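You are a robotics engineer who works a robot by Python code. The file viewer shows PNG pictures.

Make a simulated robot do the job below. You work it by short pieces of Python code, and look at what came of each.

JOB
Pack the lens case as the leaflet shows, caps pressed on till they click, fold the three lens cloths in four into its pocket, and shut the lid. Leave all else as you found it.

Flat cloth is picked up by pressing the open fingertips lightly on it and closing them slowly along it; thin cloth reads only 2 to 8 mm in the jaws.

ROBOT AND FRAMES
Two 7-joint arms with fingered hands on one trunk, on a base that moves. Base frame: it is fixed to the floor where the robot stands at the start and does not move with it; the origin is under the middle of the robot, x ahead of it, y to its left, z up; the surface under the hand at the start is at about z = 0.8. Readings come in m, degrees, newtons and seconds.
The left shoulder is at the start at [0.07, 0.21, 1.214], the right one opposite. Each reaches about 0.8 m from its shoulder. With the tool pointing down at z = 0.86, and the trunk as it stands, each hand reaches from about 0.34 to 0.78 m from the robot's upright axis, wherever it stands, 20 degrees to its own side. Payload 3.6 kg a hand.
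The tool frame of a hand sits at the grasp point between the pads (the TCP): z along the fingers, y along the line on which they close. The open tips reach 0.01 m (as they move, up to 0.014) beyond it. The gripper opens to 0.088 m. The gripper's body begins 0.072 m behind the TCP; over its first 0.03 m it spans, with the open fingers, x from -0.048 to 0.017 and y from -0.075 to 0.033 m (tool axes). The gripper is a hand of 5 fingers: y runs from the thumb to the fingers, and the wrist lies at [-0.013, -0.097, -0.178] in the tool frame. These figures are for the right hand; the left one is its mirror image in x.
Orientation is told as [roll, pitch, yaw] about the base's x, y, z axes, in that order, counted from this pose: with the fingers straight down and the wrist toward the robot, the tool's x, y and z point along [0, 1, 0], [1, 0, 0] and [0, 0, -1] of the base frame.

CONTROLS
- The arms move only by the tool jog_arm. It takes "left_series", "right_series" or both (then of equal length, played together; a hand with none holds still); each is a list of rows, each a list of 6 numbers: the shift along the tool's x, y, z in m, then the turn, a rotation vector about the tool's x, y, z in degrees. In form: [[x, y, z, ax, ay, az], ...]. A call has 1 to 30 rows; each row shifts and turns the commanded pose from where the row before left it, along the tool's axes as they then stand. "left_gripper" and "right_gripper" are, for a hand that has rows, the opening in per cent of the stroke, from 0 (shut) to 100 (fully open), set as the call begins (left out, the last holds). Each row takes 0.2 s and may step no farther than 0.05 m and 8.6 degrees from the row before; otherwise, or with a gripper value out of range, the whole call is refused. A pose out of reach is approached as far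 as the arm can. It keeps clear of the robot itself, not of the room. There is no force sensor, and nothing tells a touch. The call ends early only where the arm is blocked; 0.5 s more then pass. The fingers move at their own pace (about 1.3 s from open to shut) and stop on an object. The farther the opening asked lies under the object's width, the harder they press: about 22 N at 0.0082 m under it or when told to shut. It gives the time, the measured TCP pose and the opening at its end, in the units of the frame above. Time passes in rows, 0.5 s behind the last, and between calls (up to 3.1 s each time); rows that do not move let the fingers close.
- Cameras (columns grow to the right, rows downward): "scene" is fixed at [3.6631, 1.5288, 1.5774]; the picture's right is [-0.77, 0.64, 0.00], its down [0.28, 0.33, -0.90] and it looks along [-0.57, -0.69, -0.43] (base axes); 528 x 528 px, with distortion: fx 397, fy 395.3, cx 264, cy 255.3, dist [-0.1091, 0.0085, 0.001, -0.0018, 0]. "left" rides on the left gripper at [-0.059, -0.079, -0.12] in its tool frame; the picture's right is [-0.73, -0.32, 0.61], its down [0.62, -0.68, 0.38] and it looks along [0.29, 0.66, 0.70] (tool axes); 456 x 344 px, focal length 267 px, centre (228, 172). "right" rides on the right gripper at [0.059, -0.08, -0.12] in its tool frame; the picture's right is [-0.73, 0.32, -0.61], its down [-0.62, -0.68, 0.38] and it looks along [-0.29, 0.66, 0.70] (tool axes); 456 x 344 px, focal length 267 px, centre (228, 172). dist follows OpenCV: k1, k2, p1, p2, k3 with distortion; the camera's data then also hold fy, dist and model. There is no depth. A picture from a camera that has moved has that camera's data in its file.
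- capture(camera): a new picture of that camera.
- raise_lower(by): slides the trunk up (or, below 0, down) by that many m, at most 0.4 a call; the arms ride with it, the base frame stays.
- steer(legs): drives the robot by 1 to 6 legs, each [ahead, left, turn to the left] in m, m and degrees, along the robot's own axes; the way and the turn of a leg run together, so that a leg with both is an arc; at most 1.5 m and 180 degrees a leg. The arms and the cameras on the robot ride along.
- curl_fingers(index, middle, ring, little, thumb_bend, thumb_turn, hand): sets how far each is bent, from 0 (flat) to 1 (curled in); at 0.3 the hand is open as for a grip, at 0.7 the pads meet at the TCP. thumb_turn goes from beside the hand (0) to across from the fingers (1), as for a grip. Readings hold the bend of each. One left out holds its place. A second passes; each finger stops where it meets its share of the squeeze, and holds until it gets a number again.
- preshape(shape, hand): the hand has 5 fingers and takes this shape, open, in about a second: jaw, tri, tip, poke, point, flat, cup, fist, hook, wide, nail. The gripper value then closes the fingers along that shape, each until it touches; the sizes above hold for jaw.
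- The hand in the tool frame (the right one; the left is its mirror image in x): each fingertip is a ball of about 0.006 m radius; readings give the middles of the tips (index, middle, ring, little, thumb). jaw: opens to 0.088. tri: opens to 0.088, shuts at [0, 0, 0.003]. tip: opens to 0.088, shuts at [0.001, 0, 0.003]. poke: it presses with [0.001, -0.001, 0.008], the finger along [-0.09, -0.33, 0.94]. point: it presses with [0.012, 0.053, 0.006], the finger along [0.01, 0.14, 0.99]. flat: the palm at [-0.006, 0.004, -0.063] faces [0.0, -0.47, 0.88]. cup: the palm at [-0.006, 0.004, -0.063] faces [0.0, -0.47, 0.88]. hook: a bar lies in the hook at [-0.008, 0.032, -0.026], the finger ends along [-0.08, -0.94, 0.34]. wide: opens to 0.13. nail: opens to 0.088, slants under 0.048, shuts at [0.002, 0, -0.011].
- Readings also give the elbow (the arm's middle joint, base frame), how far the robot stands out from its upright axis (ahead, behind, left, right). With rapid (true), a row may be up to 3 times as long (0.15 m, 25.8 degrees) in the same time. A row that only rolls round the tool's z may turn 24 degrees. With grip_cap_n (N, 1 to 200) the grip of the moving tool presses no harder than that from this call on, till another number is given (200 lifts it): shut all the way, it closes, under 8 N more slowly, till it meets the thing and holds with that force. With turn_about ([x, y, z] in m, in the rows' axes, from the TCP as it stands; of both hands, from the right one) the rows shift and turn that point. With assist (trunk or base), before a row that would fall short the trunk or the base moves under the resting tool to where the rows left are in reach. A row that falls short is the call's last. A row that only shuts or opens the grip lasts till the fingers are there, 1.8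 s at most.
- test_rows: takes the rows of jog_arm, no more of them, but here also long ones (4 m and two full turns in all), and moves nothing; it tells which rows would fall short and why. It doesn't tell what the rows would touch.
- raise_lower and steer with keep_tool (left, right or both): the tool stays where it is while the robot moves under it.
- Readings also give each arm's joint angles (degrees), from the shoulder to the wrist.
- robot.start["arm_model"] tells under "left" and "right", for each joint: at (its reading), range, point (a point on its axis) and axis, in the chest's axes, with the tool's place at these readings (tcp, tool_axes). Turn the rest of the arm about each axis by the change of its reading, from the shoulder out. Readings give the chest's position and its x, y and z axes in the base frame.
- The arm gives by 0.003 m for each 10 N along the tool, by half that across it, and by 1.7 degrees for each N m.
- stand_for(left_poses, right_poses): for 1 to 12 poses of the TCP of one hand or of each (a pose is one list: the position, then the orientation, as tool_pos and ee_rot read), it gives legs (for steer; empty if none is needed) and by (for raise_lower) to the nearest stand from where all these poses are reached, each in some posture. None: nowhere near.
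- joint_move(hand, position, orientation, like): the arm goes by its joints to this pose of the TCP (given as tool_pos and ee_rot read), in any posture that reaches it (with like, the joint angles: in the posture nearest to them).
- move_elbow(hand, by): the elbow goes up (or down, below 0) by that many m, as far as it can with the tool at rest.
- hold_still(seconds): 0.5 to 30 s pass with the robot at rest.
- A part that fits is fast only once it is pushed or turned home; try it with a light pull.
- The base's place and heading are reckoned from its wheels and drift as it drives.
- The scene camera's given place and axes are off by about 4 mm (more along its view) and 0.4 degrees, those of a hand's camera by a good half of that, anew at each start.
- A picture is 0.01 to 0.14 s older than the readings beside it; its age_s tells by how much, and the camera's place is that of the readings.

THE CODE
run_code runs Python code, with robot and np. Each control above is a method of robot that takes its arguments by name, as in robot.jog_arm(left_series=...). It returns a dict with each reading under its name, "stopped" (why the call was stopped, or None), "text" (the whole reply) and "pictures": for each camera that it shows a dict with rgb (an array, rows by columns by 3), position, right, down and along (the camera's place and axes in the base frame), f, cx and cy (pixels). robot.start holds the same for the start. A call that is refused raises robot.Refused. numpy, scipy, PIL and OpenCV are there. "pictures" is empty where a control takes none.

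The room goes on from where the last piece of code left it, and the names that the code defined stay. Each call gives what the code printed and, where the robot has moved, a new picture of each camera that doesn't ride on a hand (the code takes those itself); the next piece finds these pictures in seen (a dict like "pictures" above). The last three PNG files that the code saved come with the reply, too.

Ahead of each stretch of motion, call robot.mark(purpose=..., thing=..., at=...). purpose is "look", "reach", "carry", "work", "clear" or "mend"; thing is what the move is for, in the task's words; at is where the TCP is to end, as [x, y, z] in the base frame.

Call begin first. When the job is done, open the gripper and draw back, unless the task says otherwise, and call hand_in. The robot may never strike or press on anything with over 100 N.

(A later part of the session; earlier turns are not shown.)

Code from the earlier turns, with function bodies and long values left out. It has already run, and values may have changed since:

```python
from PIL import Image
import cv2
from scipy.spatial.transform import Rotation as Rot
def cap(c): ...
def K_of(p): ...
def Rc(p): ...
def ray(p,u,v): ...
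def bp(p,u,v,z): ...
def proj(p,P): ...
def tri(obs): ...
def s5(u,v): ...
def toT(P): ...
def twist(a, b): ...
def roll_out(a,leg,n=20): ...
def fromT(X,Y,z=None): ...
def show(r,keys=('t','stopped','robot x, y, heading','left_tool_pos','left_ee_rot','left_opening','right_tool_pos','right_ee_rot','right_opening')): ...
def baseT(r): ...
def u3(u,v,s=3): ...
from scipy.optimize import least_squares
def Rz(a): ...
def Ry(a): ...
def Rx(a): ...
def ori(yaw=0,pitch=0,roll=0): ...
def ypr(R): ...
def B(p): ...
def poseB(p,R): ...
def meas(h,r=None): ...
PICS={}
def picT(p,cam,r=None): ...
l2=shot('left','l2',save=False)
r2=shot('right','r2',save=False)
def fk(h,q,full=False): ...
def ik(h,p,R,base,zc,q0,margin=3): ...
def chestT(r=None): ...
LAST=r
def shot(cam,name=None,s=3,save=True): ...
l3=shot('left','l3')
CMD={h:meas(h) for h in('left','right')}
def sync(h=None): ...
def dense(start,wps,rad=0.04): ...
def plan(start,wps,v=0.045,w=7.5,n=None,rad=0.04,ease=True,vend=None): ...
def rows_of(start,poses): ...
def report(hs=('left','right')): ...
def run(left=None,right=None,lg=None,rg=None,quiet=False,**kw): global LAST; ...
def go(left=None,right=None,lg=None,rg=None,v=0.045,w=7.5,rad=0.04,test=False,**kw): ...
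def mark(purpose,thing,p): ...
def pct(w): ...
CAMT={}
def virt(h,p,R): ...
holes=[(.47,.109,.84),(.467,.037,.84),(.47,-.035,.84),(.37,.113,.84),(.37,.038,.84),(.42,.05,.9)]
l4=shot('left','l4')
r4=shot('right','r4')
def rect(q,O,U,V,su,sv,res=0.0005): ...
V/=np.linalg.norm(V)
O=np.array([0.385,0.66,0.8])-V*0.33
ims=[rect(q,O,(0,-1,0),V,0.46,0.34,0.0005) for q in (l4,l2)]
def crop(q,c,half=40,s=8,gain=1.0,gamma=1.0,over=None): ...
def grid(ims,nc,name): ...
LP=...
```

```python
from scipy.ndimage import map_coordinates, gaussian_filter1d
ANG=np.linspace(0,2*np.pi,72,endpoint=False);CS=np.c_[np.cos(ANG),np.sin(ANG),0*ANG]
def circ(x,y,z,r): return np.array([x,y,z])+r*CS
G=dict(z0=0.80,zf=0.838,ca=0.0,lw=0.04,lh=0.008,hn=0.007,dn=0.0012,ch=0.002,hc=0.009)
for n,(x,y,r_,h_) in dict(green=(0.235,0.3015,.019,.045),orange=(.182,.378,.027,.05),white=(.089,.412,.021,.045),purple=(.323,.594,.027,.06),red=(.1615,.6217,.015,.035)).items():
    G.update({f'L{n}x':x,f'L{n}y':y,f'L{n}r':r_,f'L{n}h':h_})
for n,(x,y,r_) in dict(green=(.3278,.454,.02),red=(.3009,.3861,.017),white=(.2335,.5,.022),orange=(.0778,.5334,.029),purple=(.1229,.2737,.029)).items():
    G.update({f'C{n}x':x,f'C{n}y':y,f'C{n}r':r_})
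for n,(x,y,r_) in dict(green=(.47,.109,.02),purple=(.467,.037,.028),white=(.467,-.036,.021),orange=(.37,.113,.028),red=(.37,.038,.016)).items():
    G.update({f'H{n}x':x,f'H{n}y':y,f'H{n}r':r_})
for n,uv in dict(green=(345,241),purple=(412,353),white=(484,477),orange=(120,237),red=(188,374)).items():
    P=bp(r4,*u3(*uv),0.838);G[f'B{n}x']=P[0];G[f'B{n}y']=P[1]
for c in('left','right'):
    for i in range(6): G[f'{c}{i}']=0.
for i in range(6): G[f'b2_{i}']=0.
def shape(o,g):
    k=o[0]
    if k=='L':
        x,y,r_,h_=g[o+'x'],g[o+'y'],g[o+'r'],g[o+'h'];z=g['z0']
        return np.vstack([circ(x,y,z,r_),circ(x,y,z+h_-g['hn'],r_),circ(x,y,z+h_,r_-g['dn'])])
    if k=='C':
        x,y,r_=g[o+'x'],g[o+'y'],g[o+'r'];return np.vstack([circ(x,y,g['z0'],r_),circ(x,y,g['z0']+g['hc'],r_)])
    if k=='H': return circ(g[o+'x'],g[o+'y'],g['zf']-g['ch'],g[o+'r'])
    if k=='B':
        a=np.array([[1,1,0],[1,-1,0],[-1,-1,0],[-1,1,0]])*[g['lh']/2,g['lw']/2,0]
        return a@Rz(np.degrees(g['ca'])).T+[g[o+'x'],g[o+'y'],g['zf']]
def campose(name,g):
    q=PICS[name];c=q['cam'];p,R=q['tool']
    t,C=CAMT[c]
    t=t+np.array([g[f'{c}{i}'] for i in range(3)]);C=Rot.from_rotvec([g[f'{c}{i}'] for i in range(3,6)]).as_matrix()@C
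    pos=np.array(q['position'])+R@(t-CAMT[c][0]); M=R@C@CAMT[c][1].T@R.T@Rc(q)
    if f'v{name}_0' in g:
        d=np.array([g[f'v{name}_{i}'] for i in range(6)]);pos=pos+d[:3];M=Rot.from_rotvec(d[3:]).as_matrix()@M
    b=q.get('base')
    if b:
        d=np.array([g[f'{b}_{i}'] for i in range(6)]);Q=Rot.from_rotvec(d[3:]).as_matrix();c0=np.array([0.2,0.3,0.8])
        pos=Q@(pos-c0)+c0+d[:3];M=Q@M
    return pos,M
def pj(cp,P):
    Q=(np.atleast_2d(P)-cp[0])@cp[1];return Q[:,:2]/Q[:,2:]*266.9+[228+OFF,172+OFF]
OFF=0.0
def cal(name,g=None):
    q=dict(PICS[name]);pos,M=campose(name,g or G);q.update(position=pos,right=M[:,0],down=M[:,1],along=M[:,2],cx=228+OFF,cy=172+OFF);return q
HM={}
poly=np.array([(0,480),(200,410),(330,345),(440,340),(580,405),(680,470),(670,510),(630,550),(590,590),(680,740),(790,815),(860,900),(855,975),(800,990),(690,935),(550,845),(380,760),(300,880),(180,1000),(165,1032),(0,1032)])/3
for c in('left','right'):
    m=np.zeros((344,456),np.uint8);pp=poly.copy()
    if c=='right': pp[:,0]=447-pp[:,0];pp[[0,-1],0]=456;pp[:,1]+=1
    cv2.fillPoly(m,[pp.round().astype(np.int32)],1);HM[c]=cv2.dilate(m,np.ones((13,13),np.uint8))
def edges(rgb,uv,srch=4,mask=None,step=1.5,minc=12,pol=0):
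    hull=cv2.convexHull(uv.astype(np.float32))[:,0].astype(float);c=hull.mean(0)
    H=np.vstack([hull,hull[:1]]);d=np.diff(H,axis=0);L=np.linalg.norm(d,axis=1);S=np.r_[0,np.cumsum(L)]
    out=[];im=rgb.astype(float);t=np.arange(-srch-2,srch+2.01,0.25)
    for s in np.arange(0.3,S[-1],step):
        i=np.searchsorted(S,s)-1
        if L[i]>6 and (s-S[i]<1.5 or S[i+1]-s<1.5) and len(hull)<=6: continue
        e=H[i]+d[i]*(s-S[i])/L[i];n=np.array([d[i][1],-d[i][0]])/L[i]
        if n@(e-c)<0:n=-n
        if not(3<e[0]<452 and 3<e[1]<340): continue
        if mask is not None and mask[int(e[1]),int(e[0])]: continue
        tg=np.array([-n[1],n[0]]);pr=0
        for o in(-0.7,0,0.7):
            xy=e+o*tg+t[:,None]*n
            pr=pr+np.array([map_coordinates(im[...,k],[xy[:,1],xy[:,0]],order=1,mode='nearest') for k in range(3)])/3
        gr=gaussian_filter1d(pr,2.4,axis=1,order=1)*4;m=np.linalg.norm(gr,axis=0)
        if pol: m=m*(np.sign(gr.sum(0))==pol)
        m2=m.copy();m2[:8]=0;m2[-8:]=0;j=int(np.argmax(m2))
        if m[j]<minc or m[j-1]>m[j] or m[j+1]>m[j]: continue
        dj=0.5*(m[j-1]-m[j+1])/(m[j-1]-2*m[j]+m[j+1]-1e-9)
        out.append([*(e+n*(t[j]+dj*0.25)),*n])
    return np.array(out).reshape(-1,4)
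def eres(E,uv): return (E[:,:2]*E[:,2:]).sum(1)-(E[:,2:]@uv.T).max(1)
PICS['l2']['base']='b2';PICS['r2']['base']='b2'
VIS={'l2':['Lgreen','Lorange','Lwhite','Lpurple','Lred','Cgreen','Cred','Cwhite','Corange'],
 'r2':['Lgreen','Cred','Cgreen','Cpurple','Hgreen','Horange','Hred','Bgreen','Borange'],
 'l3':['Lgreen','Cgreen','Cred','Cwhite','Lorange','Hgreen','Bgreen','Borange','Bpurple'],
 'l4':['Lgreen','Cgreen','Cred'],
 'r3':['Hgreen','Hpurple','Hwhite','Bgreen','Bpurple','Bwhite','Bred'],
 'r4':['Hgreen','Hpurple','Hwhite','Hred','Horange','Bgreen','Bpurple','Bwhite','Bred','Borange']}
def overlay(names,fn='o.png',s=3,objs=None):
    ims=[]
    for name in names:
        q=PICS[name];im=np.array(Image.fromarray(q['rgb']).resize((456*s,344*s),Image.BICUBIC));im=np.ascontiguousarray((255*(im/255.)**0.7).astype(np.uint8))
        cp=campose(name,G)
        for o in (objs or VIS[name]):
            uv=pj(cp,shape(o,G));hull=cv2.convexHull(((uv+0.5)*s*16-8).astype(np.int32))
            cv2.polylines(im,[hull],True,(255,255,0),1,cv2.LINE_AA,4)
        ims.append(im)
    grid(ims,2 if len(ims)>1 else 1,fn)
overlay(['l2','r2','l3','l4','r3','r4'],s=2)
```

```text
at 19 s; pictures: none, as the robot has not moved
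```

View /workdir/runs/start0/o.png

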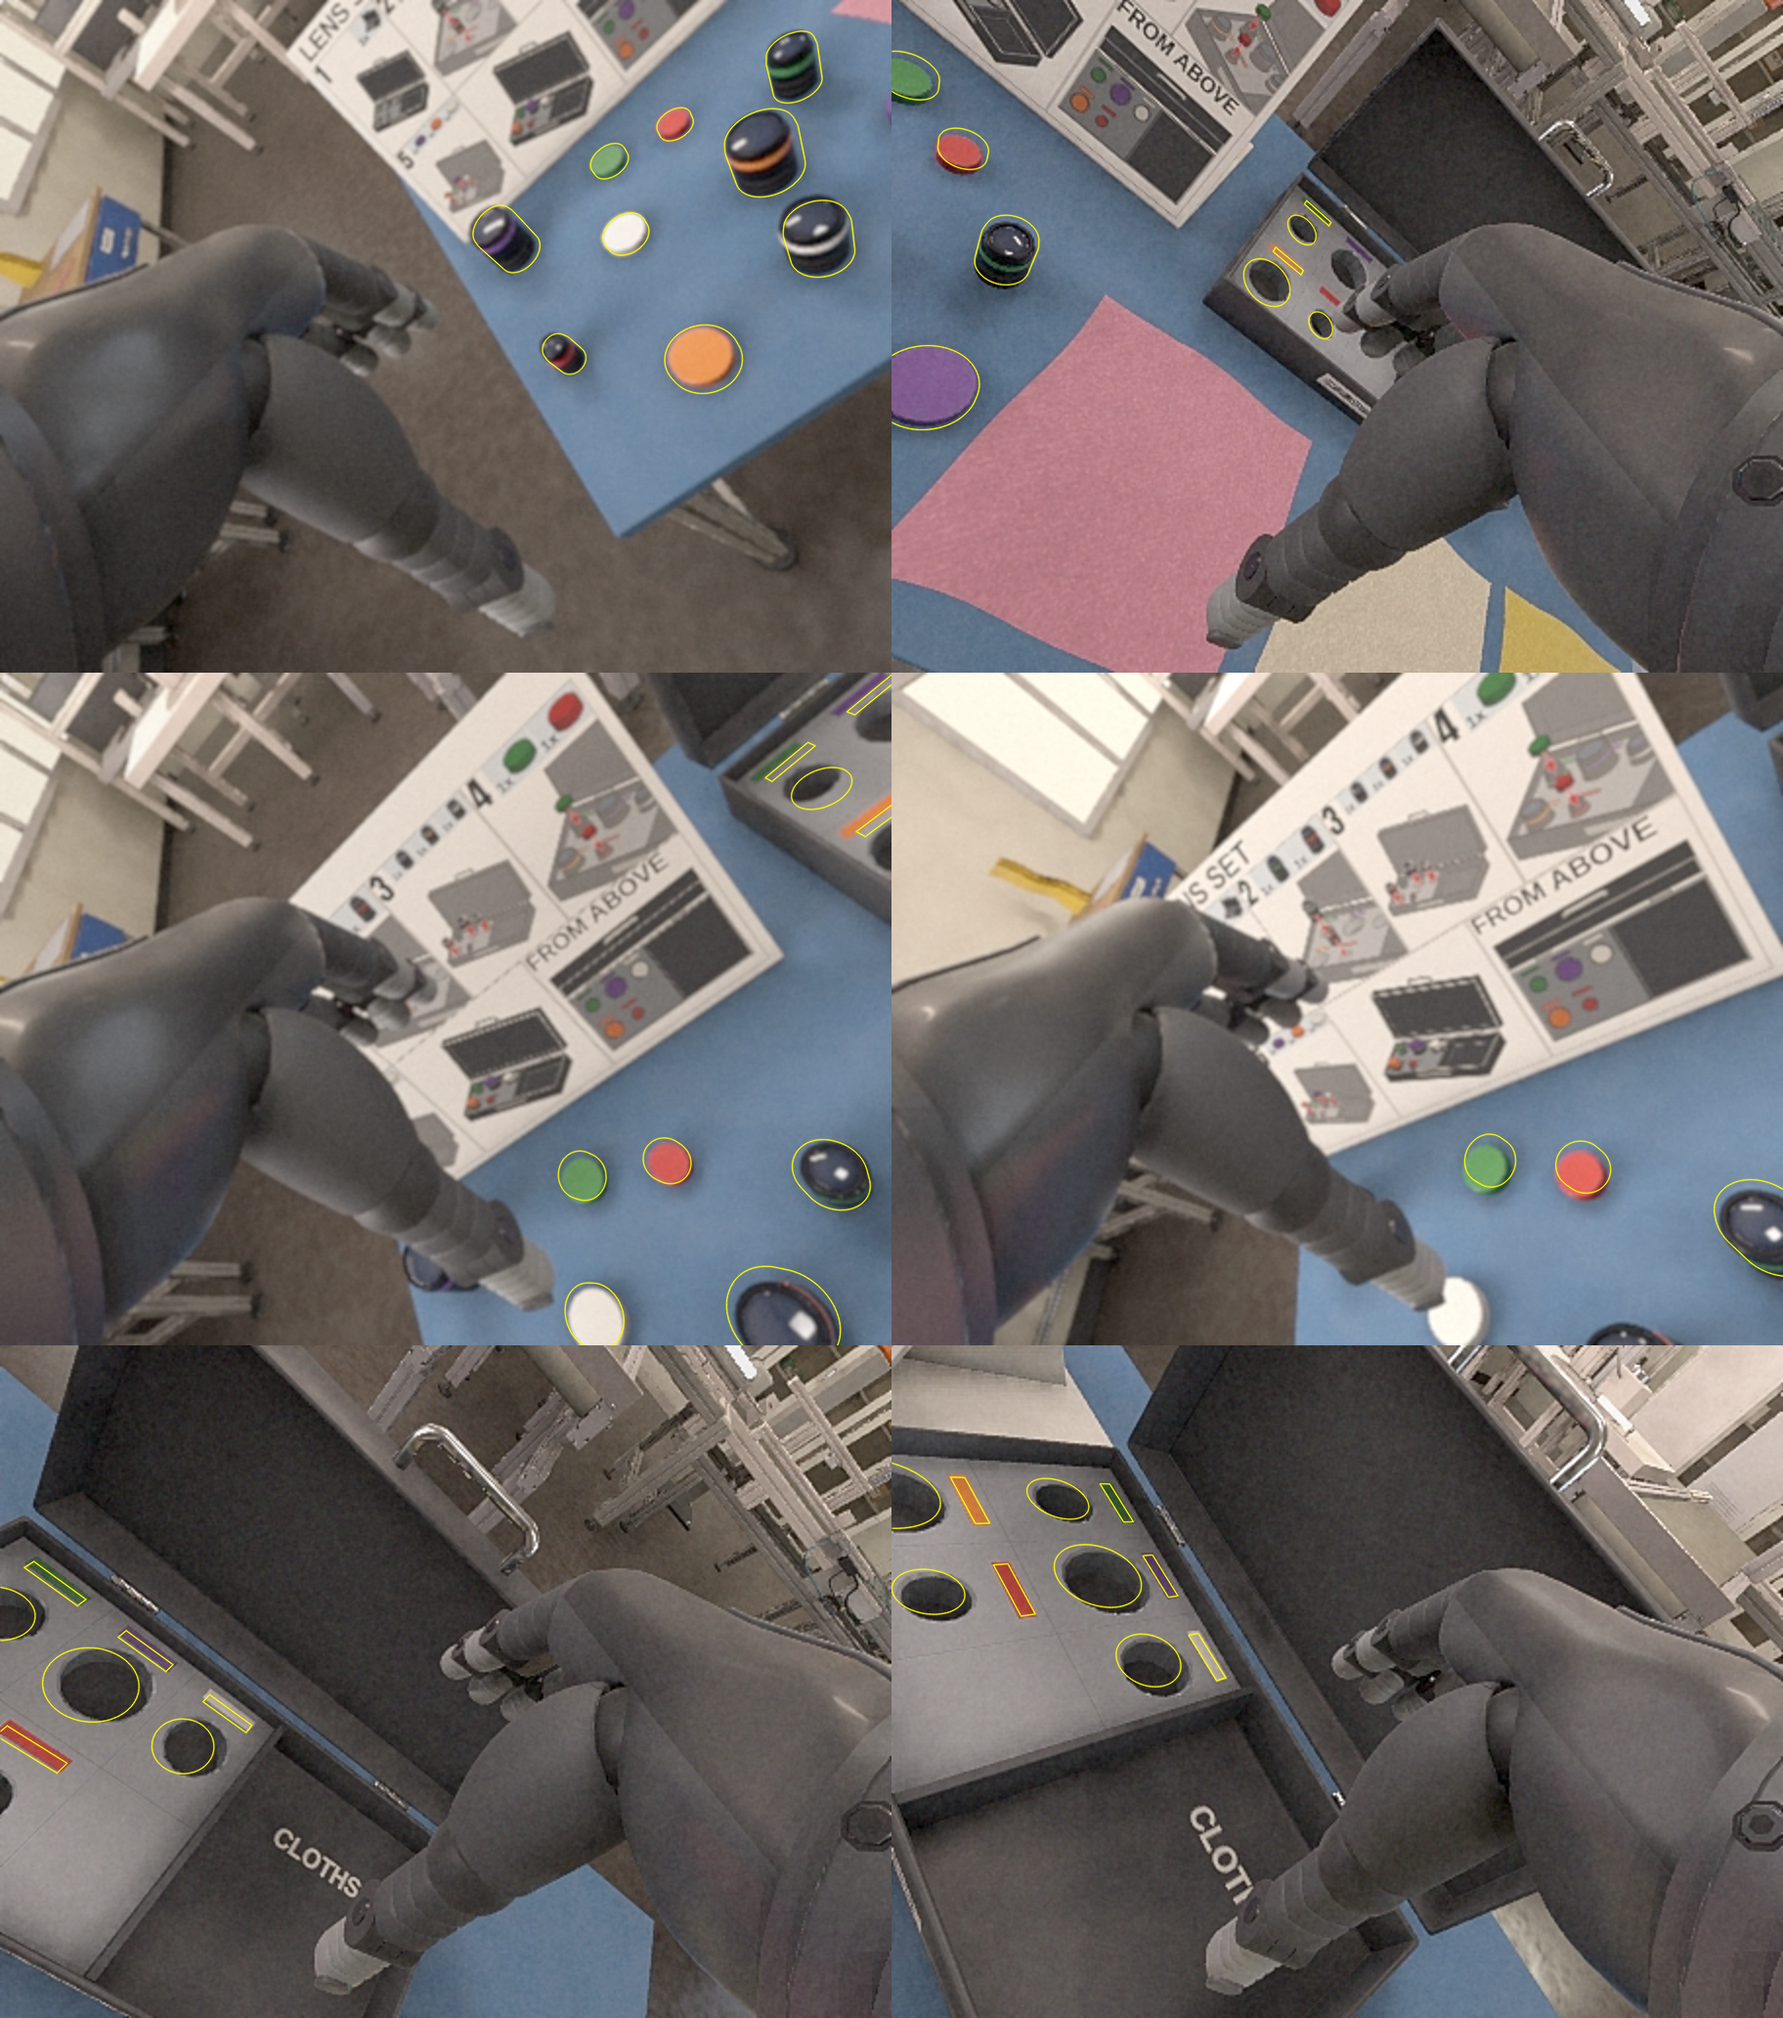

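```python
OFF=-0.5
PRI={}
def prior(k):
    if k in PRI: return PRI[k]
    if k[:-1] in('left','right'): return (0,0.0022) if int(k[-1])<3 else (0,0.004)
    if k[0]=='v': return (0,0.0004) if int(k[-1])<3 else (0,0.001)
    if k[0]=='b' and k[-2]=='_': return (0,[.02,.02,.0005,.001,.001,.02][int(k[-1])])
    return None
PRI.update(z0=(0.8,0.004),ch=(0.002,0.0007),hn=(0.007,0.002),dn=(0.0012,0.0007),hc=(0.009,0.003))
def solve(vis,keys,srch=4,its=2,verbose=True,wt=0.35):
    for it in range(its):
        OBS=[]
        for name,objs in vis.items():
            cp=campose(name,G);q=PICS[name]
            for o in objs:
                mask=q.get('mask',HM[q['cam']])
                E=edges(q['rgb'],pj(cp,shape(o,G)),srch if it==0 else min(srch,2.5),mask,minc=5 if o[0] in'HB' else 7,pol=1 if (o[0] in 'LH') else 0)
                if len(E)>4: OBS.append((name,o,E))
        x0=np.array([G[k] for k in keys])
        def f(x):
            g=dict(G);g.update(zip(keys,x));cps={n:campose(n,g) for n in vis};sh={}
            out=[]
            for name,o,E in OBS:
                if o not in sh: sh[o]=shape(o,g)
                e=eres(E,pj(cps[name],sh[o]))/0.4
                out.append(np.sign(e)*np.sqrt(2*(np.sqrt(1+e*e)-1)+1e-12)*wt)
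            out.append([ (g[k]-prior(k)[0])/prior(k)[1] if prior(k) else (g[k]-a)/0.02 for k,a in zip(keys,x0)])
            return np.concatenate(out)
        s=least_squares(f,x0,x_scale=0.001,diff_step=None,max_nfev=15,method='lm' if False else 'trf')
        G.update(zip(keys,map(float,s.x)))
    sd=dict(zip(keys,np.sqrt(np.diag(np.linalg.inv(s.jac.T@s.jac)))))
    if verbose:
        for name in vis:
            cp=campose(name,G);print(name,' '.join(f"{o}:{len(E)}/{np.median(np.abs(eres(E,pj(cp,shape(o,G))))):.2f}" for n,o,E in OBS if n==name))
    return sd
def addview(name):
    for i in range(6): G.setdefault(f'v{name}_{i}',0.)
for n in VIS: addview(n)
for k in list(G):
    if k[0] in 'LCH' and k[-1]=='r' : G[k]-=0.002
for n in('green','purple','white','red','orange'): G[f'H{n}x']+=0.003;G[f'H{n}y']-=0.003
import time;t0=time.time()
sd=solve(VIS,list(G),srch=6,its=3);print(time.time()-t0)
def table(sd=None):
    for k0 in 'LCH':
        for n in('green','red','purple','orange','white'):
            print(k0,n,' '.join(f"{s}={G[k0+n+s]*1000:.1f}"+(f"({sd[k0+n+s]*1000:.1f})" if sd and k0+n+s in sd else '') for s in 'xyrh' if k0+n+s in G))
    print({k:round(G[k]*1000,2) for k in G if k[0] not in 'LCHBv'})
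table(sd)
overlay(['l2','l3','l4','r4'],s=2)
```

```text
l2 Lgreen:66/0.37 Lorange:86/0.34 Lwhite:80/0.11 Lpurple:68/0.12 Lred:45/0.14 Cgreen:33/0.19 Cred:31/0.63 Cwhite:43/0.30 Corange:65/0.22
r2 Lgreen:68/0.45 Cred:43/0.24 Cgreen:28/0.36 Cpurple:67/0.12 Hgreen:29/0.18 Horange:44/0.13 Bgreen:24/0.49 Borange:22/0.14
l3 Lgreen:74/0.18 Cgreen:46/0.17 Cred:44/0.21 Cwhite:35/0.20 Lorange:57/0.31 Hgreen:40/1.62 Bgreen:33/1.79 Borange:12/2.61 Bpurple:34/0.70
l4 Lgreen:54/0.14 Cgreen:48/0.15 Cred:49/0.18
r3 Hgreen:34/0.18 Hpurple:90/0.13 Hwhite:65/0.19 Bgreen:46/0.31 Bpurple:42/0.28 Bwhite:43/0.20 Bred:49/0.30
r4 Hgreen:51/0.15 Hpurple:80/0.18 Hwhite:66/0.17 Hred:63/0.08 Horange:41/0.09 Bgreen:27/0.20 Bpurple:35/0.24 Bwhite:43/0.18 Bred:47/0.33 Borange:43/0.29
8.411339282989502
L green x=226.6(1.4) y=294.7(1.6) r=17.8(0.2) h=43.1(1.2)
L red x=141.2(2.5) y=613.1(2.5) r=13.9(0.6) h=42.9(2.8)
L purple x=304.9(2.4) y=592.0(2.4) r=25.6(0.6) h=62.0(1.8)
L orange x=169.3(1.6) y=374.0(1.8) r=24.0(0.2) h=53.0(1.1)
L white x=78.9(1.9) y=404.0(2.0) r=20.2(0.4) h=51.2(1.8)
C green x=316.3(1.6) y=450.8(2.0) r=17.9(0.3)
C red x=291.2(1.5) y=381.6(1.8) r=15.1(0.2)
C purple x=121.8(1.6) y=269.0(1.7) r=26.6(0.3)
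C orange x=67.2(2.0) y=523.2(2.3) r=24.6(0.3)
C white x=221.9(1.7) y=494.6(2.1) r=21.2(0.4)
H green x=473.7(1.3) y=104.1(1.4) r=18.9(0.2)
H red x=371.9(1.2) y=32.8(1.3) r=15.9(0.2)
H purple x=470.9(1.2) y=29.9(1.3) r=28.0(0.2)
H orange x=374.2(1.3) y=107.1(1.4) r=25.0(0.3)
H white x=468.6(1.2) y=-44.2(1.2) r=22.1(0.2)
{'z0': 803.08, 'zf': 834.27, 'ca': 13.19, 'lw': 43.74, 'lh': 9.85, 'hn': 6.9, 'dn': 1.8, 'ch': 1.68, 'hc': 3.24, 'left0': -2.3, 'left1': -4.87, 'left2': -0.05, 'left3': 3.58, 'left4': -8.02, 'left5': -5.57, 'right0': 0.04, 'right1': -0.59, 'right2': 1.04, 'right3': 3.57, 'right4': 2.07, 'right5': 5.17, 'b2_0': -2.32, 'b2_1': -3.89, 'b2_2': -0.03, 'b2_3': -0.06, 'b2_4': 0.55, 'b2_5': 14.51}
at 19 s; pictures: o.png
```

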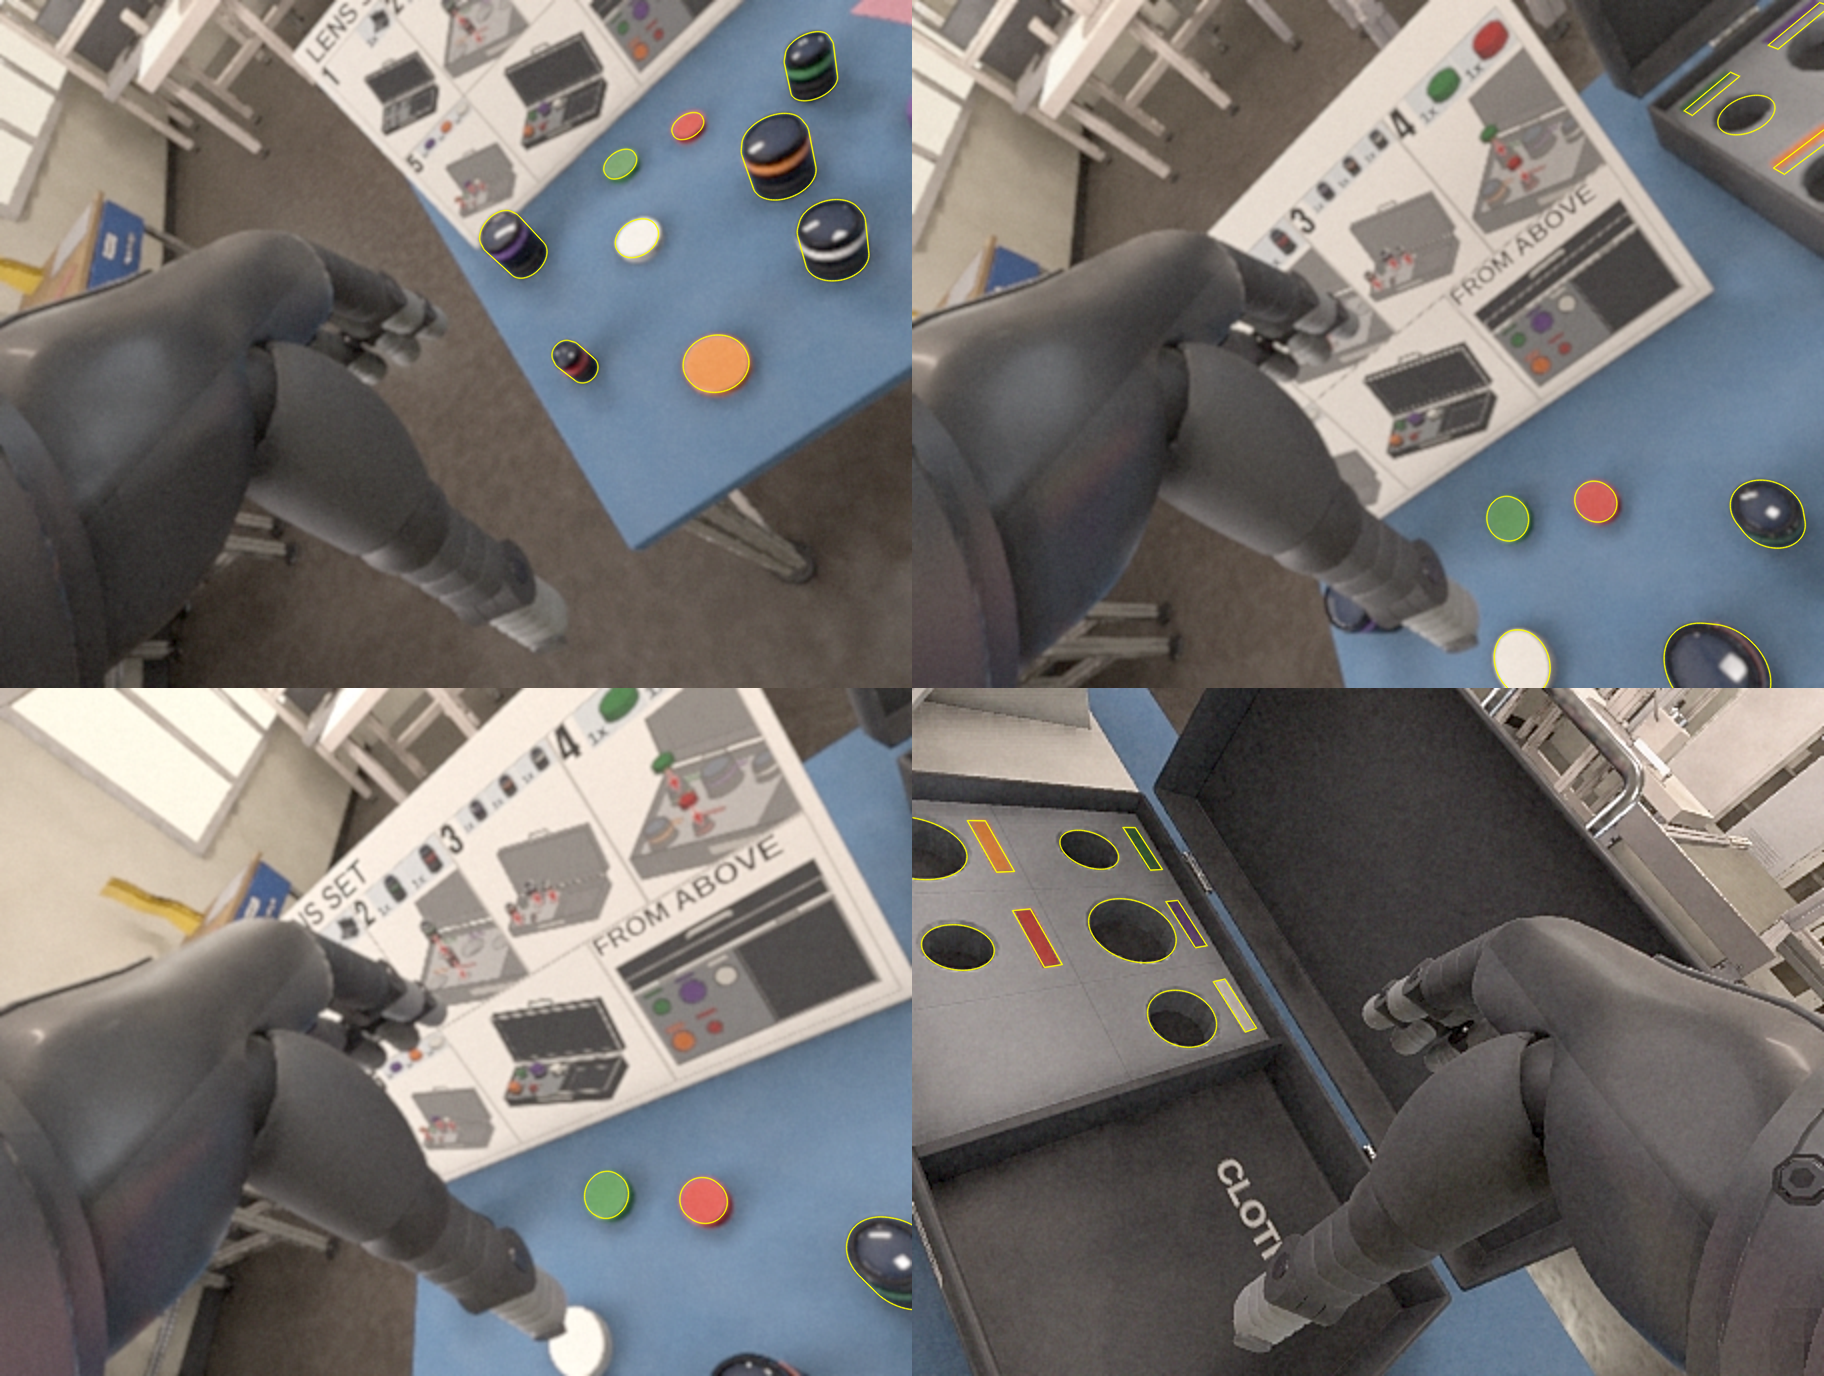

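```python
l5=shot('left','l5',save=False);r5=shot('right','r5',save=False)
for a,b in((l4,l5),(r4,r5)):
    print(a['position'],b['position'],a['along'],b['along'],a['age_s'],b['age_s'])
    ga,gb=[cv2.cvtColor(x['rgb'],cv2.COLOR_RGB2GRAY) for x in(a,b)]
    pts=cv2.goodFeaturesToTrack(ga,100,0.05,8,mask=1-HM[a['cam']])
    p2,st_,_=cv2.calcOpticalFlowPyrLK(ga,gb,pts,None)
    print(np.median((p2-pts)[:,0],axis=0))
print(robot.capture(camera='left')['text'])
```

```text
[0.1415 0.2805 1.1793] [0.1415 0.2805 1.1793] [ 0.6621  0.4996 -0.5587] [ 0.6621  0.4996 -0.5587] 0.11 0.11
[ 0.0016 -0.0066]
[ 0.2935 -0.1886  1.1229] [ 0.2935 -0.1886  1.1229] [ 0.7231  0.2076 -0.6588] [ 0.7231  0.2076 -0.6588] 0.112 0.112
[-0.0002 -0.0103]
taken
at 19 s; pictures: none, as the robot has not moved
```

```python
def run(left=None,right=None,lg=None,rg=None,quiet=False,**kw):
    global LAST
    ps={'left':left,'right':right};N=max(len(x) for x in ps.values() if x)
    for h in ps:
        if ps[h]: ps[h]=list(ps[h])+[ps[h][-1]]*(N-len(ps[h]))
    for i0 in range(0,N,30):
        args=dict(kw)
        for h,g in(('left',lg),('right',rg)):
            if ps[h]:
                args[h+'_series']=rows_of(CMD[h],ps[h][i0:i0+30])
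                if g is not None: args[h+'_gripper']=float(g)
        LAST=robot.jog_arm(**args)
        for h in ps:
            if ps[h]: CMD[h]=ps[h][i0:i0+30][-1]
        odd={k:v for k,v in LAST.items() if k not in STD and 'joints allow' not in k}
        if LAST['stopped'] or any('reach' in k for k in odd):
            report([h for h in ps if ps[h]]);sync()
            raise RuntimeError(f"short: {LAST['stopped']} {odd}")
        if odd: print('NOTE',odd)
    if not quiet: report([h for h in ps if ps[h]])
    return LAST
STD=set(robot.start.keys())
for pose in [((0.385,-0.22,0.96),ori(45,-10,10)),((0.38,-0.23,0.97),ori(45,-8,8)),((0.38,-0.23,0.97),ori(40,-8,15))]:
    vv=virt('right',*pose);print(vv['position'],proj(vv,holes).round().tolist())
    go(right=[pose],test=True)
go(left=[((0.225,0.295,0.905),ori(5))],test=True)
```

```text
[ 0.2867 -0.2643  1.0727] [[141.0, 68.0], [153.0, 99.0], [170.0, 135.0], [69.0, 49.0], [79.0, 86.0], [131.0, 49.0]]
4 right hand would fall short: row 2, 3, 4 (row 2: joint 7 at its end (1 is at the shoulder); short by 0.01 m and 4.0 degrees; another posture of the arm reaches the last pose; with assist the robot looks for a place from which the rows are in reach)
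right fingertips at the last pose, as now bent (base frame): [[0.942, 0.247, 0.968], [0.936, 0.259, 0.965], [0.931, 0.273, 0.966], [0.931, 0.289, 0.979], [1.032, 0.282, 0.951]]
[ 0.2815 -0.2682  1.0848] [[142.0, 59.0], [152.0, 90.0], [169.0, 127.0], [71.0, 38.0], [80.0, 76.0], [132.0, 40.0]]
2 right hand would fall short: row 1, 2 (row 1: joint 7 at its end (1 is at the shoulder); short by 0.013 m and 3.0 degrees; another posture of the arm reaches the last pose; with assist the robot looks for a place from which the rows are in reach)
right fingertips at the last pose, as now bent (base frame): [[0.95, 0.253, 0.976], [0.945, 0.266, 0.974], [0.94, 0.279, 0.975], [0.939, 0.295, 0.988], [1.042, 0.289, 0.962]]
[ 0.2883 -0.272   1.089 ] [[131.0, 71.0], [145.0, 100.0], [166.0, 134.0], [59.0, 62.0], [72.0, 97.0], [117.0, 55.0]]
2 right hand would fall short: row 1, 2 (row 1: joint 7 at its end (1 is at the shoulder); short by 0.013 m and 3.0 degrees; another posture of the arm reaches the last pose; with assist the robot looks for a place from which the rows are in reach)
right fingertips at the last pose, as now bent (base frame): [[0.949, 0.257, 0.977], [0.944, 0.27, 0.973], [0.941, 0.284, 0.972], [0.94, 0.301, 0.984], [1.043, 0.285, 0.962]]
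6 every row is in reach
left fingertips at the last pose, as now bent (base frame): [[0.855, -0.243, 0.903], [0.849, -0.255, 0.902], [0.844, -0.268, 0.905], [0.841, -0.281, 0.921], [0.945, -0.283, 0.905]]
at 19 s; pictures: scene
```

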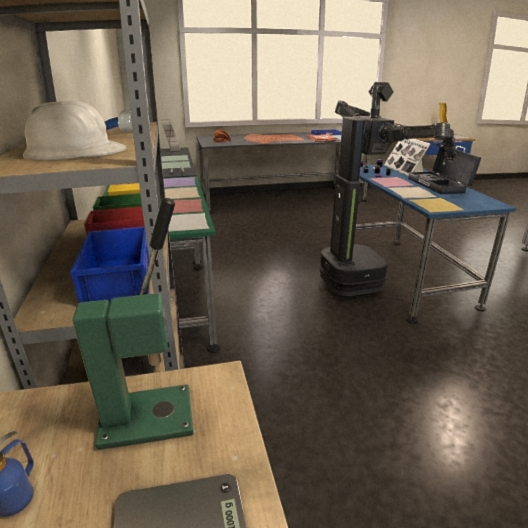

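```python
mark('reach','green lens',(0.227,0.295,0.84))
LAST=robot.preshape(shape='tri',hand='left');print(LAST['left_fingertips'],LAST['left_bend'])
sync('left')
go(left=[((0.225,0.295,0.905),ori(0))],lg=pct(0.064))
print(LAST['left_fingertips'],LAST['left_bend'])
l6=shot('left','l6')
```

```text
[[-0.007, 0.0489, 0.0019], [0.0077, 0.0498, 0.0028], [0.0212, -0.0068, -0.0422], [0.0314, -0.0083, -0.0469], [0.0001, -0.0501, 0.0015]] [0.31, 0.3, 0.93, 0.93, 0.3, 0.97]
t 22.2 stopped None
left [0.2244 0.2943 0.9058] [-0.   0.1 -0.2] err [-0.6 -0.7  0.8] [-0.2  0.1  0. ] open 0.0663 q [18.5, 83.6, -46.1, 134.9, 31.0, -55.5, 66.5]
[[-0.0068, 0.0379, 0.0045], [0.0072, 0.0376, 0.003], [0.021, -0.0059, -0.0464], [0.0296, -0.0061, -0.0514], [-0.0005, -0.0376, 0.0025]] [0.4, 0.41, 0.95, 0.96, 0.4, 0.99]
at 22 s; pictures: scene, left.png
```

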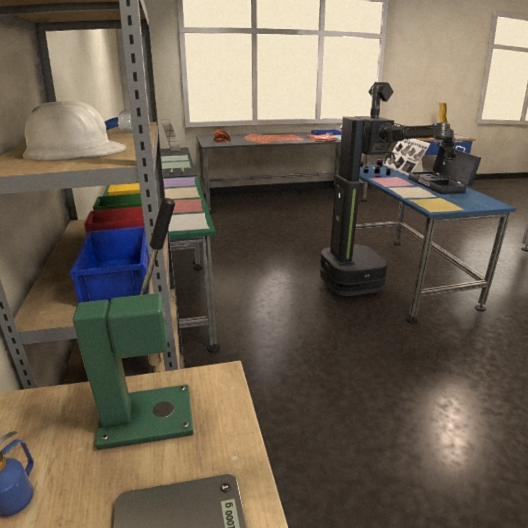

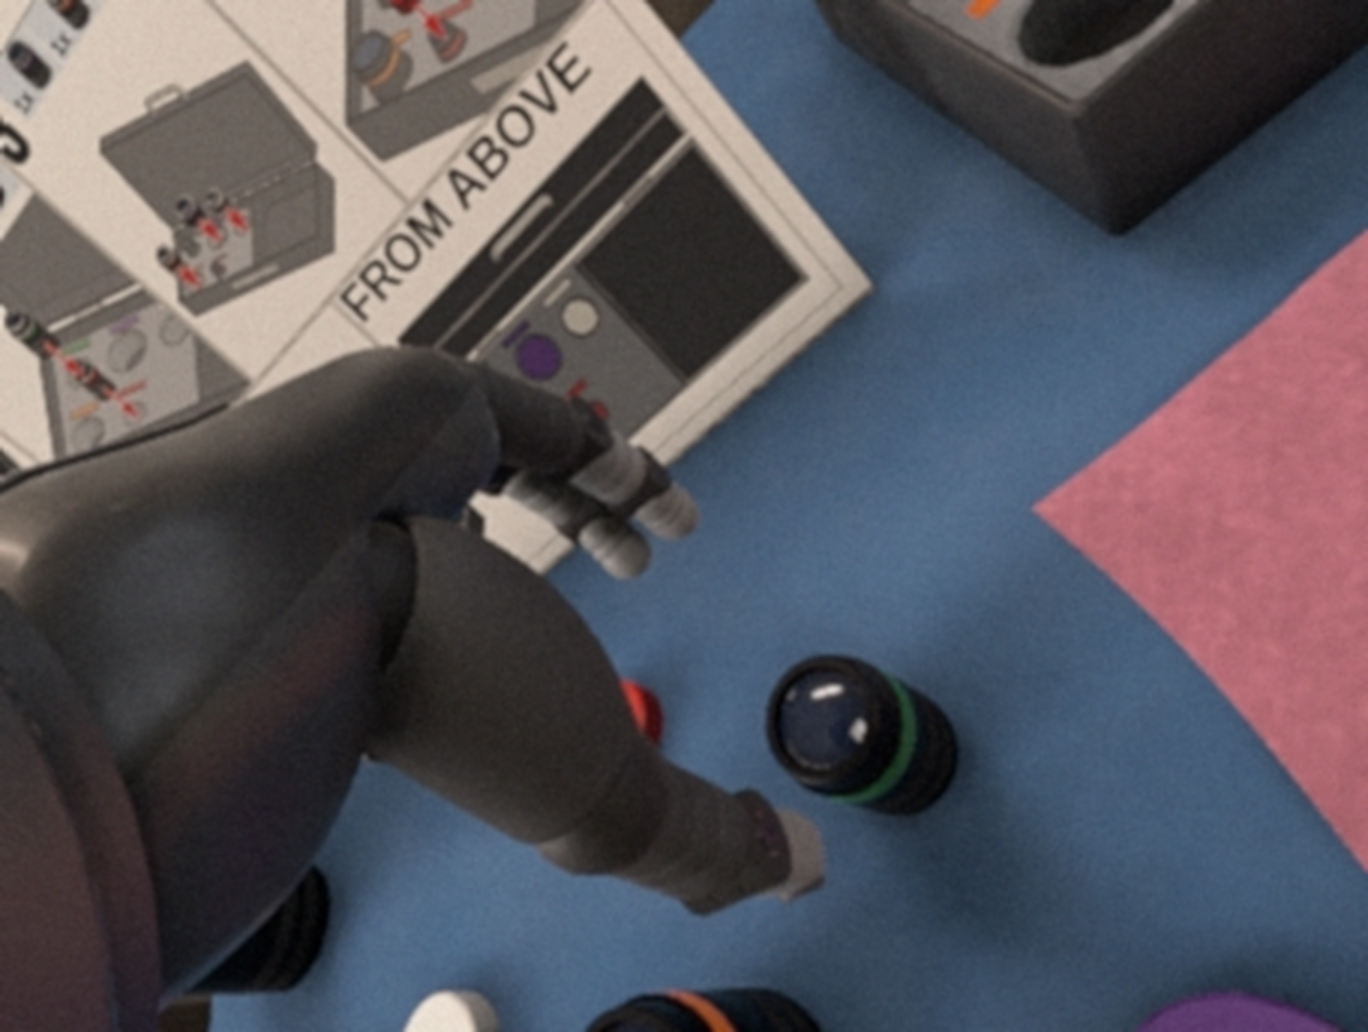

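```python
l7=shot('left','l7',save=False)
print(l6['position'],l7['position'],l6['along'],l7['along'],l6['tool'][0], l7['tool'][1].T@(l7['position']-l7['tool'][0]))
ga,gb=[cv2.cvtColor(x['rgb'],cv2.COLOR_RGB2GRAY) for x in(l6,l7)]
pts=cv2.goodFeaturesToTrack(ga,100,0.05,8,mask=1-HM['left']);p2,st_,_=cv2.calcOpticalFlowPyrLK(ga,gb,pts,None);print(np.median((p2-pts)[:,0],axis=0))
_edges=edges
def getE(name,o,srch):
    cp=campose(name,G);q=PICS[name];mask=q.get('mask',HM[q['cam']])
    S=shape(o,G)
    E=_edges(q['rgb'],pj(cp,S),srch,mask,minc=4 if o[0] in'HB' else 5,pol=1 if (o[0] in 'LH') else 0)
    if o[0]=='C' and len(E):
        c=S.mean(0);up=np.diff(pj(cp,[c,c+[0,0,0.009]]),axis=0)[0]
        if np.linalg.norm(up)<6: E=E[E[:,2:]@up>-0.3]
    return E
def solve(vis,keys,srch=4,its=2,verbose=True,wt=0.35):
    for it in range(its):
        OBS=[]
        for name,objs in vis.items():
            for o in objs:
                E=getE(name,o,srch if it<max(1,its-2) else min(srch,2.5))
                if len(E)>4: OBS.append((name,o,E))
        x0=np.array([G[k] for k in keys])
        def f(x):
            g=dict(G);g.update(zip(keys,x));cps={n:campose(n,g) for n in vis};sh={}
            out=[]
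            for name,o,E in OBS:
                if o not in sh: sh[o]=shape(o,g)
                e=eres(E,pj(cps[name],sh[o]))/0.4
                out.append(np.sign(e)*np.sqrt(2*(np.sqrt(1+e*e)-1)+1e-12)*wt)
            out.append([ (g[k]-prior(k)[0])/prior(k)[1] if prior(k) else (g[k]-a)/0.02 for k,a in zip(keys,x0)])
            return np.concatenate(out)
        s=least_squares(f,x0,x_scale=0.001,max_nfev=15)
        G.update(zip(keys,map(float,s.x)))
    sd=dict(zip(keys,np.sqrt(np.diag(np.linalg.inv(s.jac.T@s.jac)))))
    if verbose:
        for name in vis:
            cp=campose(name,G);print(name,' '.join(f"{o}:{len(E)}/{np.median(np.abs(eres(E,pj(cp,shape(o,G))))):.2f}" for n,o,E in OBS if n==name))
    return sd
VIS['l7']=['Lgreen'];addview('l7')
G['hc']=0.009;PRI['hc']=(0.009,0.0015)
sd=solve(VIS,list(G),srch=7,its=4);table(sd)
overlay(['l2','l3','l7','r2'],s=2)
```

```text
[0.1455 0.2365 1.0272] [0.1455 0.2365 1.0272] [ 0.6549  0.2887 -0.6984] [ 0.6549  0.2887 -0.6984] [0.2244 0.2943 0.9058] [-0.0583 -0.0791 -0.1211]
[-0.0134 -0.004 ]
l2 Lgreen:68/0.22 Lorange:83/0.12 Lwhite:80/0.09 Lpurple:68/0.12 Lred:45/0.12 Cgreen:21/0.12 Cred:19/0.06 Cwhite:26/0.07 Corange:38/0.04
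r2 Lgreen:69/0.10 Cred:26/0.18 Cgreen:18/0.31 Cpurple:36/0.09 Hgreen:29/0.16 Horange:44/0.13 Bgreen:19/0.18 Borange:21/0.51
l3 Lgreen:74/0.13 Cgreen:28/0.13 Cred:27/0.08 Cwhite:15/0.07 Lorange:56/0.26 Hgreen:51/0.36 Bgreen:39/0.53 Borange:24/0.42 Bpurple:36/1.26
l4 Lgreen:54/0.08 Cgreen:29/0.14 Cred:29/0.09
r3 Hgreen:34/0.15 Hpurple:90/0.13 Hwhite:65/0.19 Bgreen:29/0.26 Bpurple:26/0.27 Bwhite:40/0.19 Bred:49/0.27
r4 Hgreen:51/0.09 Hpurple:80/0.16 Hwhite:66/0.14 Hred:63/0.07 Horange:41/0.10 Bgreen:24/0.32 Bpurple:27/0.30 Bwhite:40/0.18 Bred:48/0.25 Borange:40/0.31
l7 Lgreen:122/0.12
L green x=226.0(1.3) y=296.4(1.4) r=17.5(0.1) h=45.9(0.8)
L red x=148.9(2.3) y=615.2(2.0) r=13.9(0.6) h=42.6(2.8)
L purple x=313.2(2.5) y=591.0(1.9) r=25.7(0.5) h=62.0(1.8)
L orange x=170.3(1.4) y=375.8(1.5) r=23.4(0.2) h=55.3(1.0)
L white x=81.7(1.6) y=406.7(1.8) r=20.2(0.4) h=51.1(1.8)
C green x=315.1(1.6) y=450.1(1.7) r=18.2(0.4)
C red x=289.6(1.5) y=381.7(1.5) r=15.5(0.3)
C purple x=120.7(1.8) y=271.3(1.5) r=26.7(1.0)
C orange x=69.3(1.9) y=526.6(2.0) r=24.8(0.5)
C white x=221.8(1.7) y=494.6(1.7) r=21.9(0.6)
H green x=474.1(1.3) y=104.9(1.3) r=18.9(0.2)
H red x=372.3(1.2) y=33.1(1.3) r=16.0(0.2)
H purple x=471.7(1.2) y=30.3(1.2) r=28.1(0.2)
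H orange x=374.4(1.2) y=107.8(1.3) r=25.1(0.3)
H white x=469.5(1.2) y=-44.1(1.2) r=22.2(0.2)
{'z0': 802.04, 'zf': 834.88, 'ca': 10.44, 'lw': 43.65, 'lh': 10.33, 'hn': 6.45, 'dn': 1.58, 'ch': 1.94, 'hc': 8.77, 'left0': -2.87, 'left1': -4.28, 'left2': 0.47, 'left3': 2.99, 'left4': -1.75, 'left5': 3.66, 'right0': -0.8, 'right1': -1.1, 'right2': -0.27, 'right3': 2.38, 'right4': 3.17, 'right5': 2.78, 'b2_0': -1.1, 'b2_1': -1.89, 'b2_2': 0.15, 'b2_3': 0.04, 'b2_4': 0.11, 'b2_5': 5.6}
at 22 s; pictures: o.png
```

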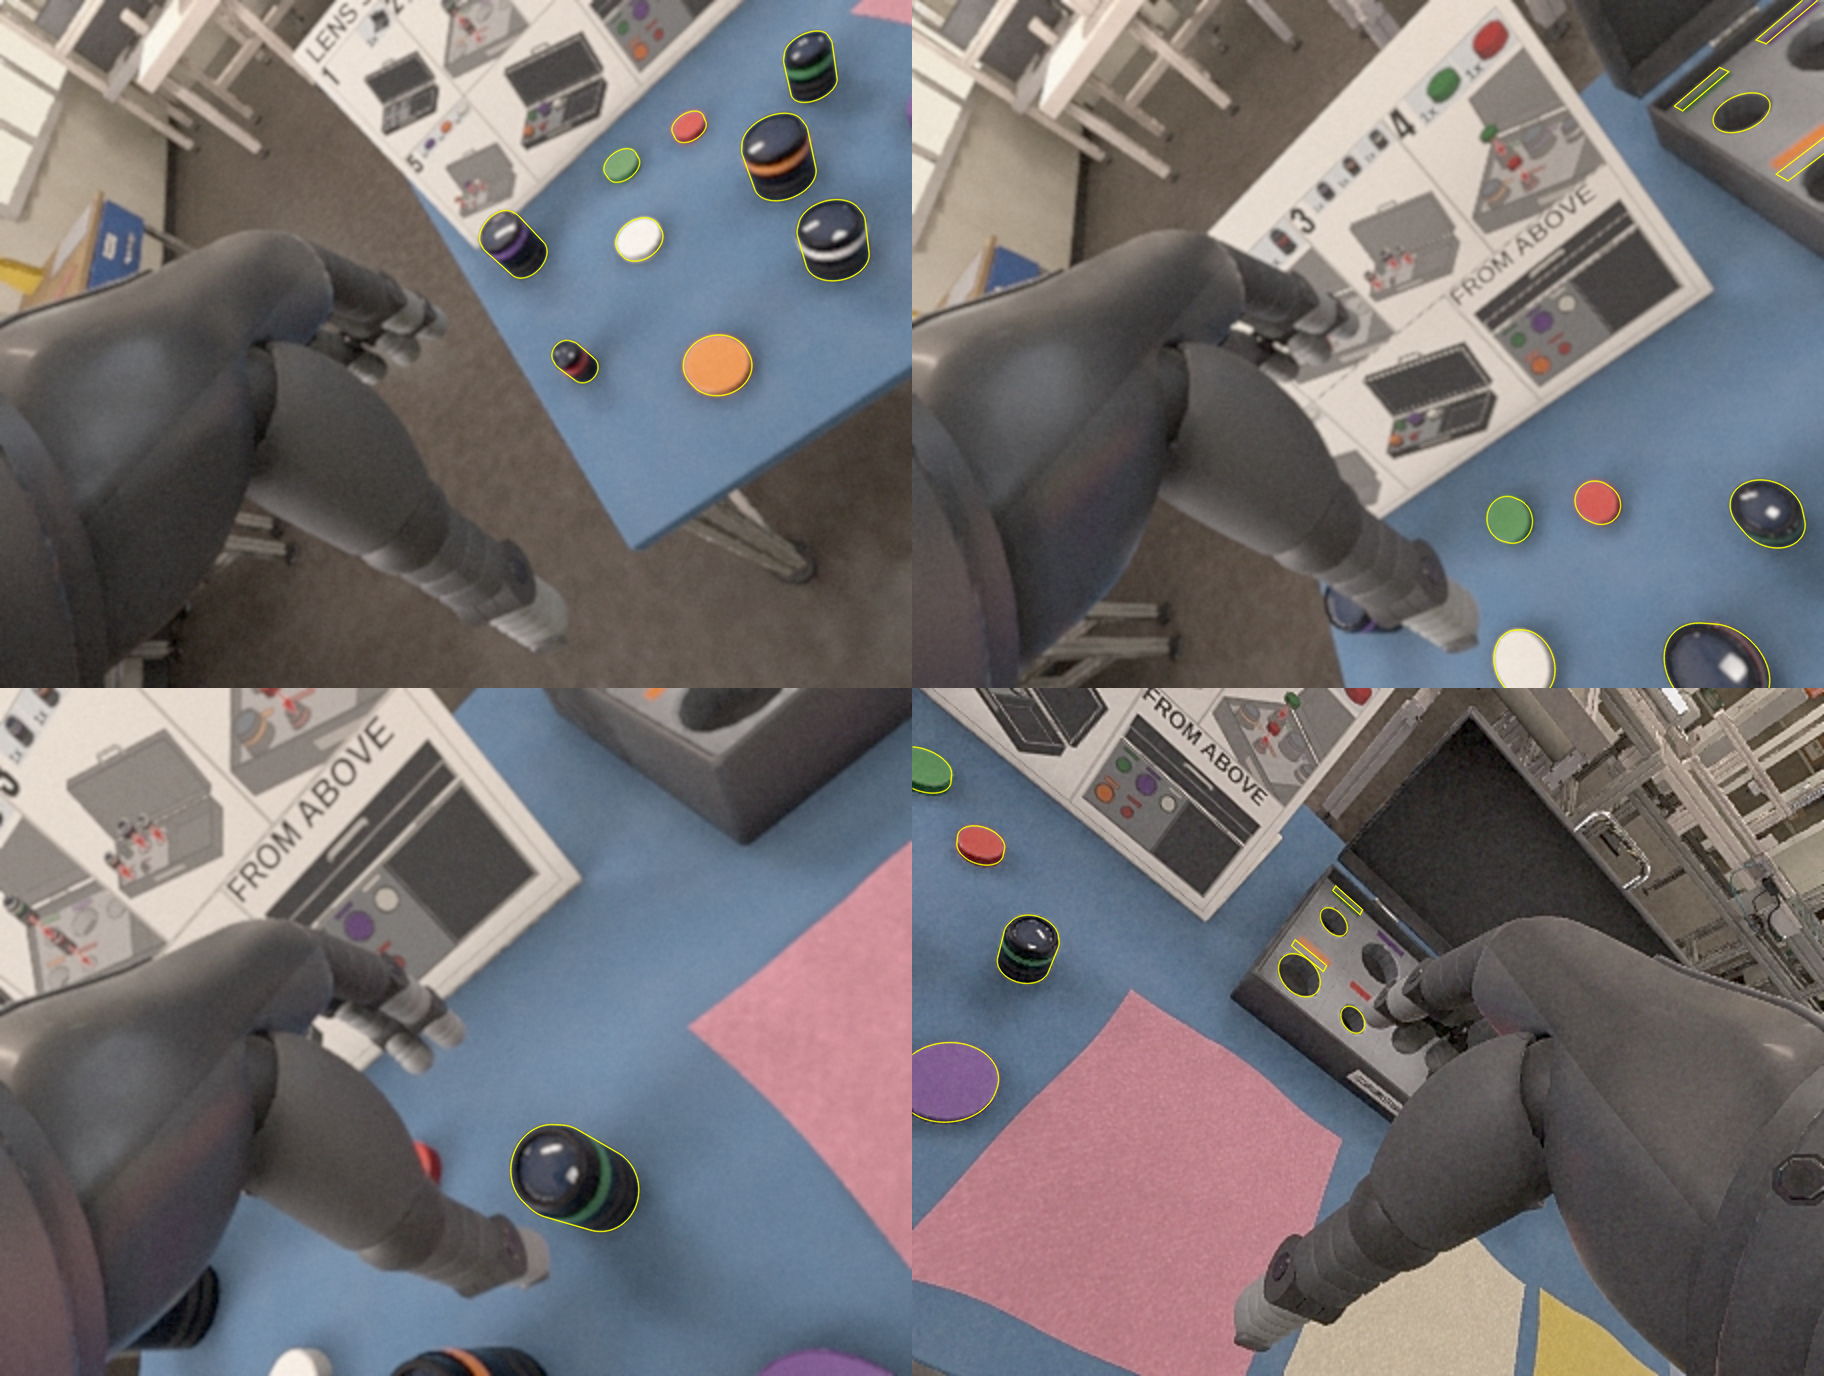

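```python
def tipcirc(name,g=None,idx=(0,1,4),r_=0.006):
    q=PICS[name];p,R=q['tool'];cp=campose(name,g or G);out=[]
    for i in idx:
        c=p+R@q['tips'][i];d=c-cp[0];d/=np.linalg.norm(d);a=np.cross(d,[0,0,1.]);a/=np.linalg.norm(a);b=np.cross(d,a)
        out.append(pj(cp,c+r_*(CS[::2,:1]*a+CS[::2,1:2]*b)))
    return out
G0=dict(G)
for c in('left','right'):
    for i in range(6): G0[f'{c}{i}']=0.
ims=[]
for name in('l7','l3','r4'):
    for i,c in enumerate((0,2)):
        t1=tipcirc(name);t0_=tipcirc(name,G0)
        ims.append(crop(PICS[name],t1[c].mean(0)+([-8,6] if c==0 else 0),28,9,gamma=0.7,over=[(x,(255,255,0)) for x in t1]+[(x,(255,0,0)) for x in t0_]))
grid(ims,2,'g.png')
```

```text
at 22 s; pictures: g.png
```

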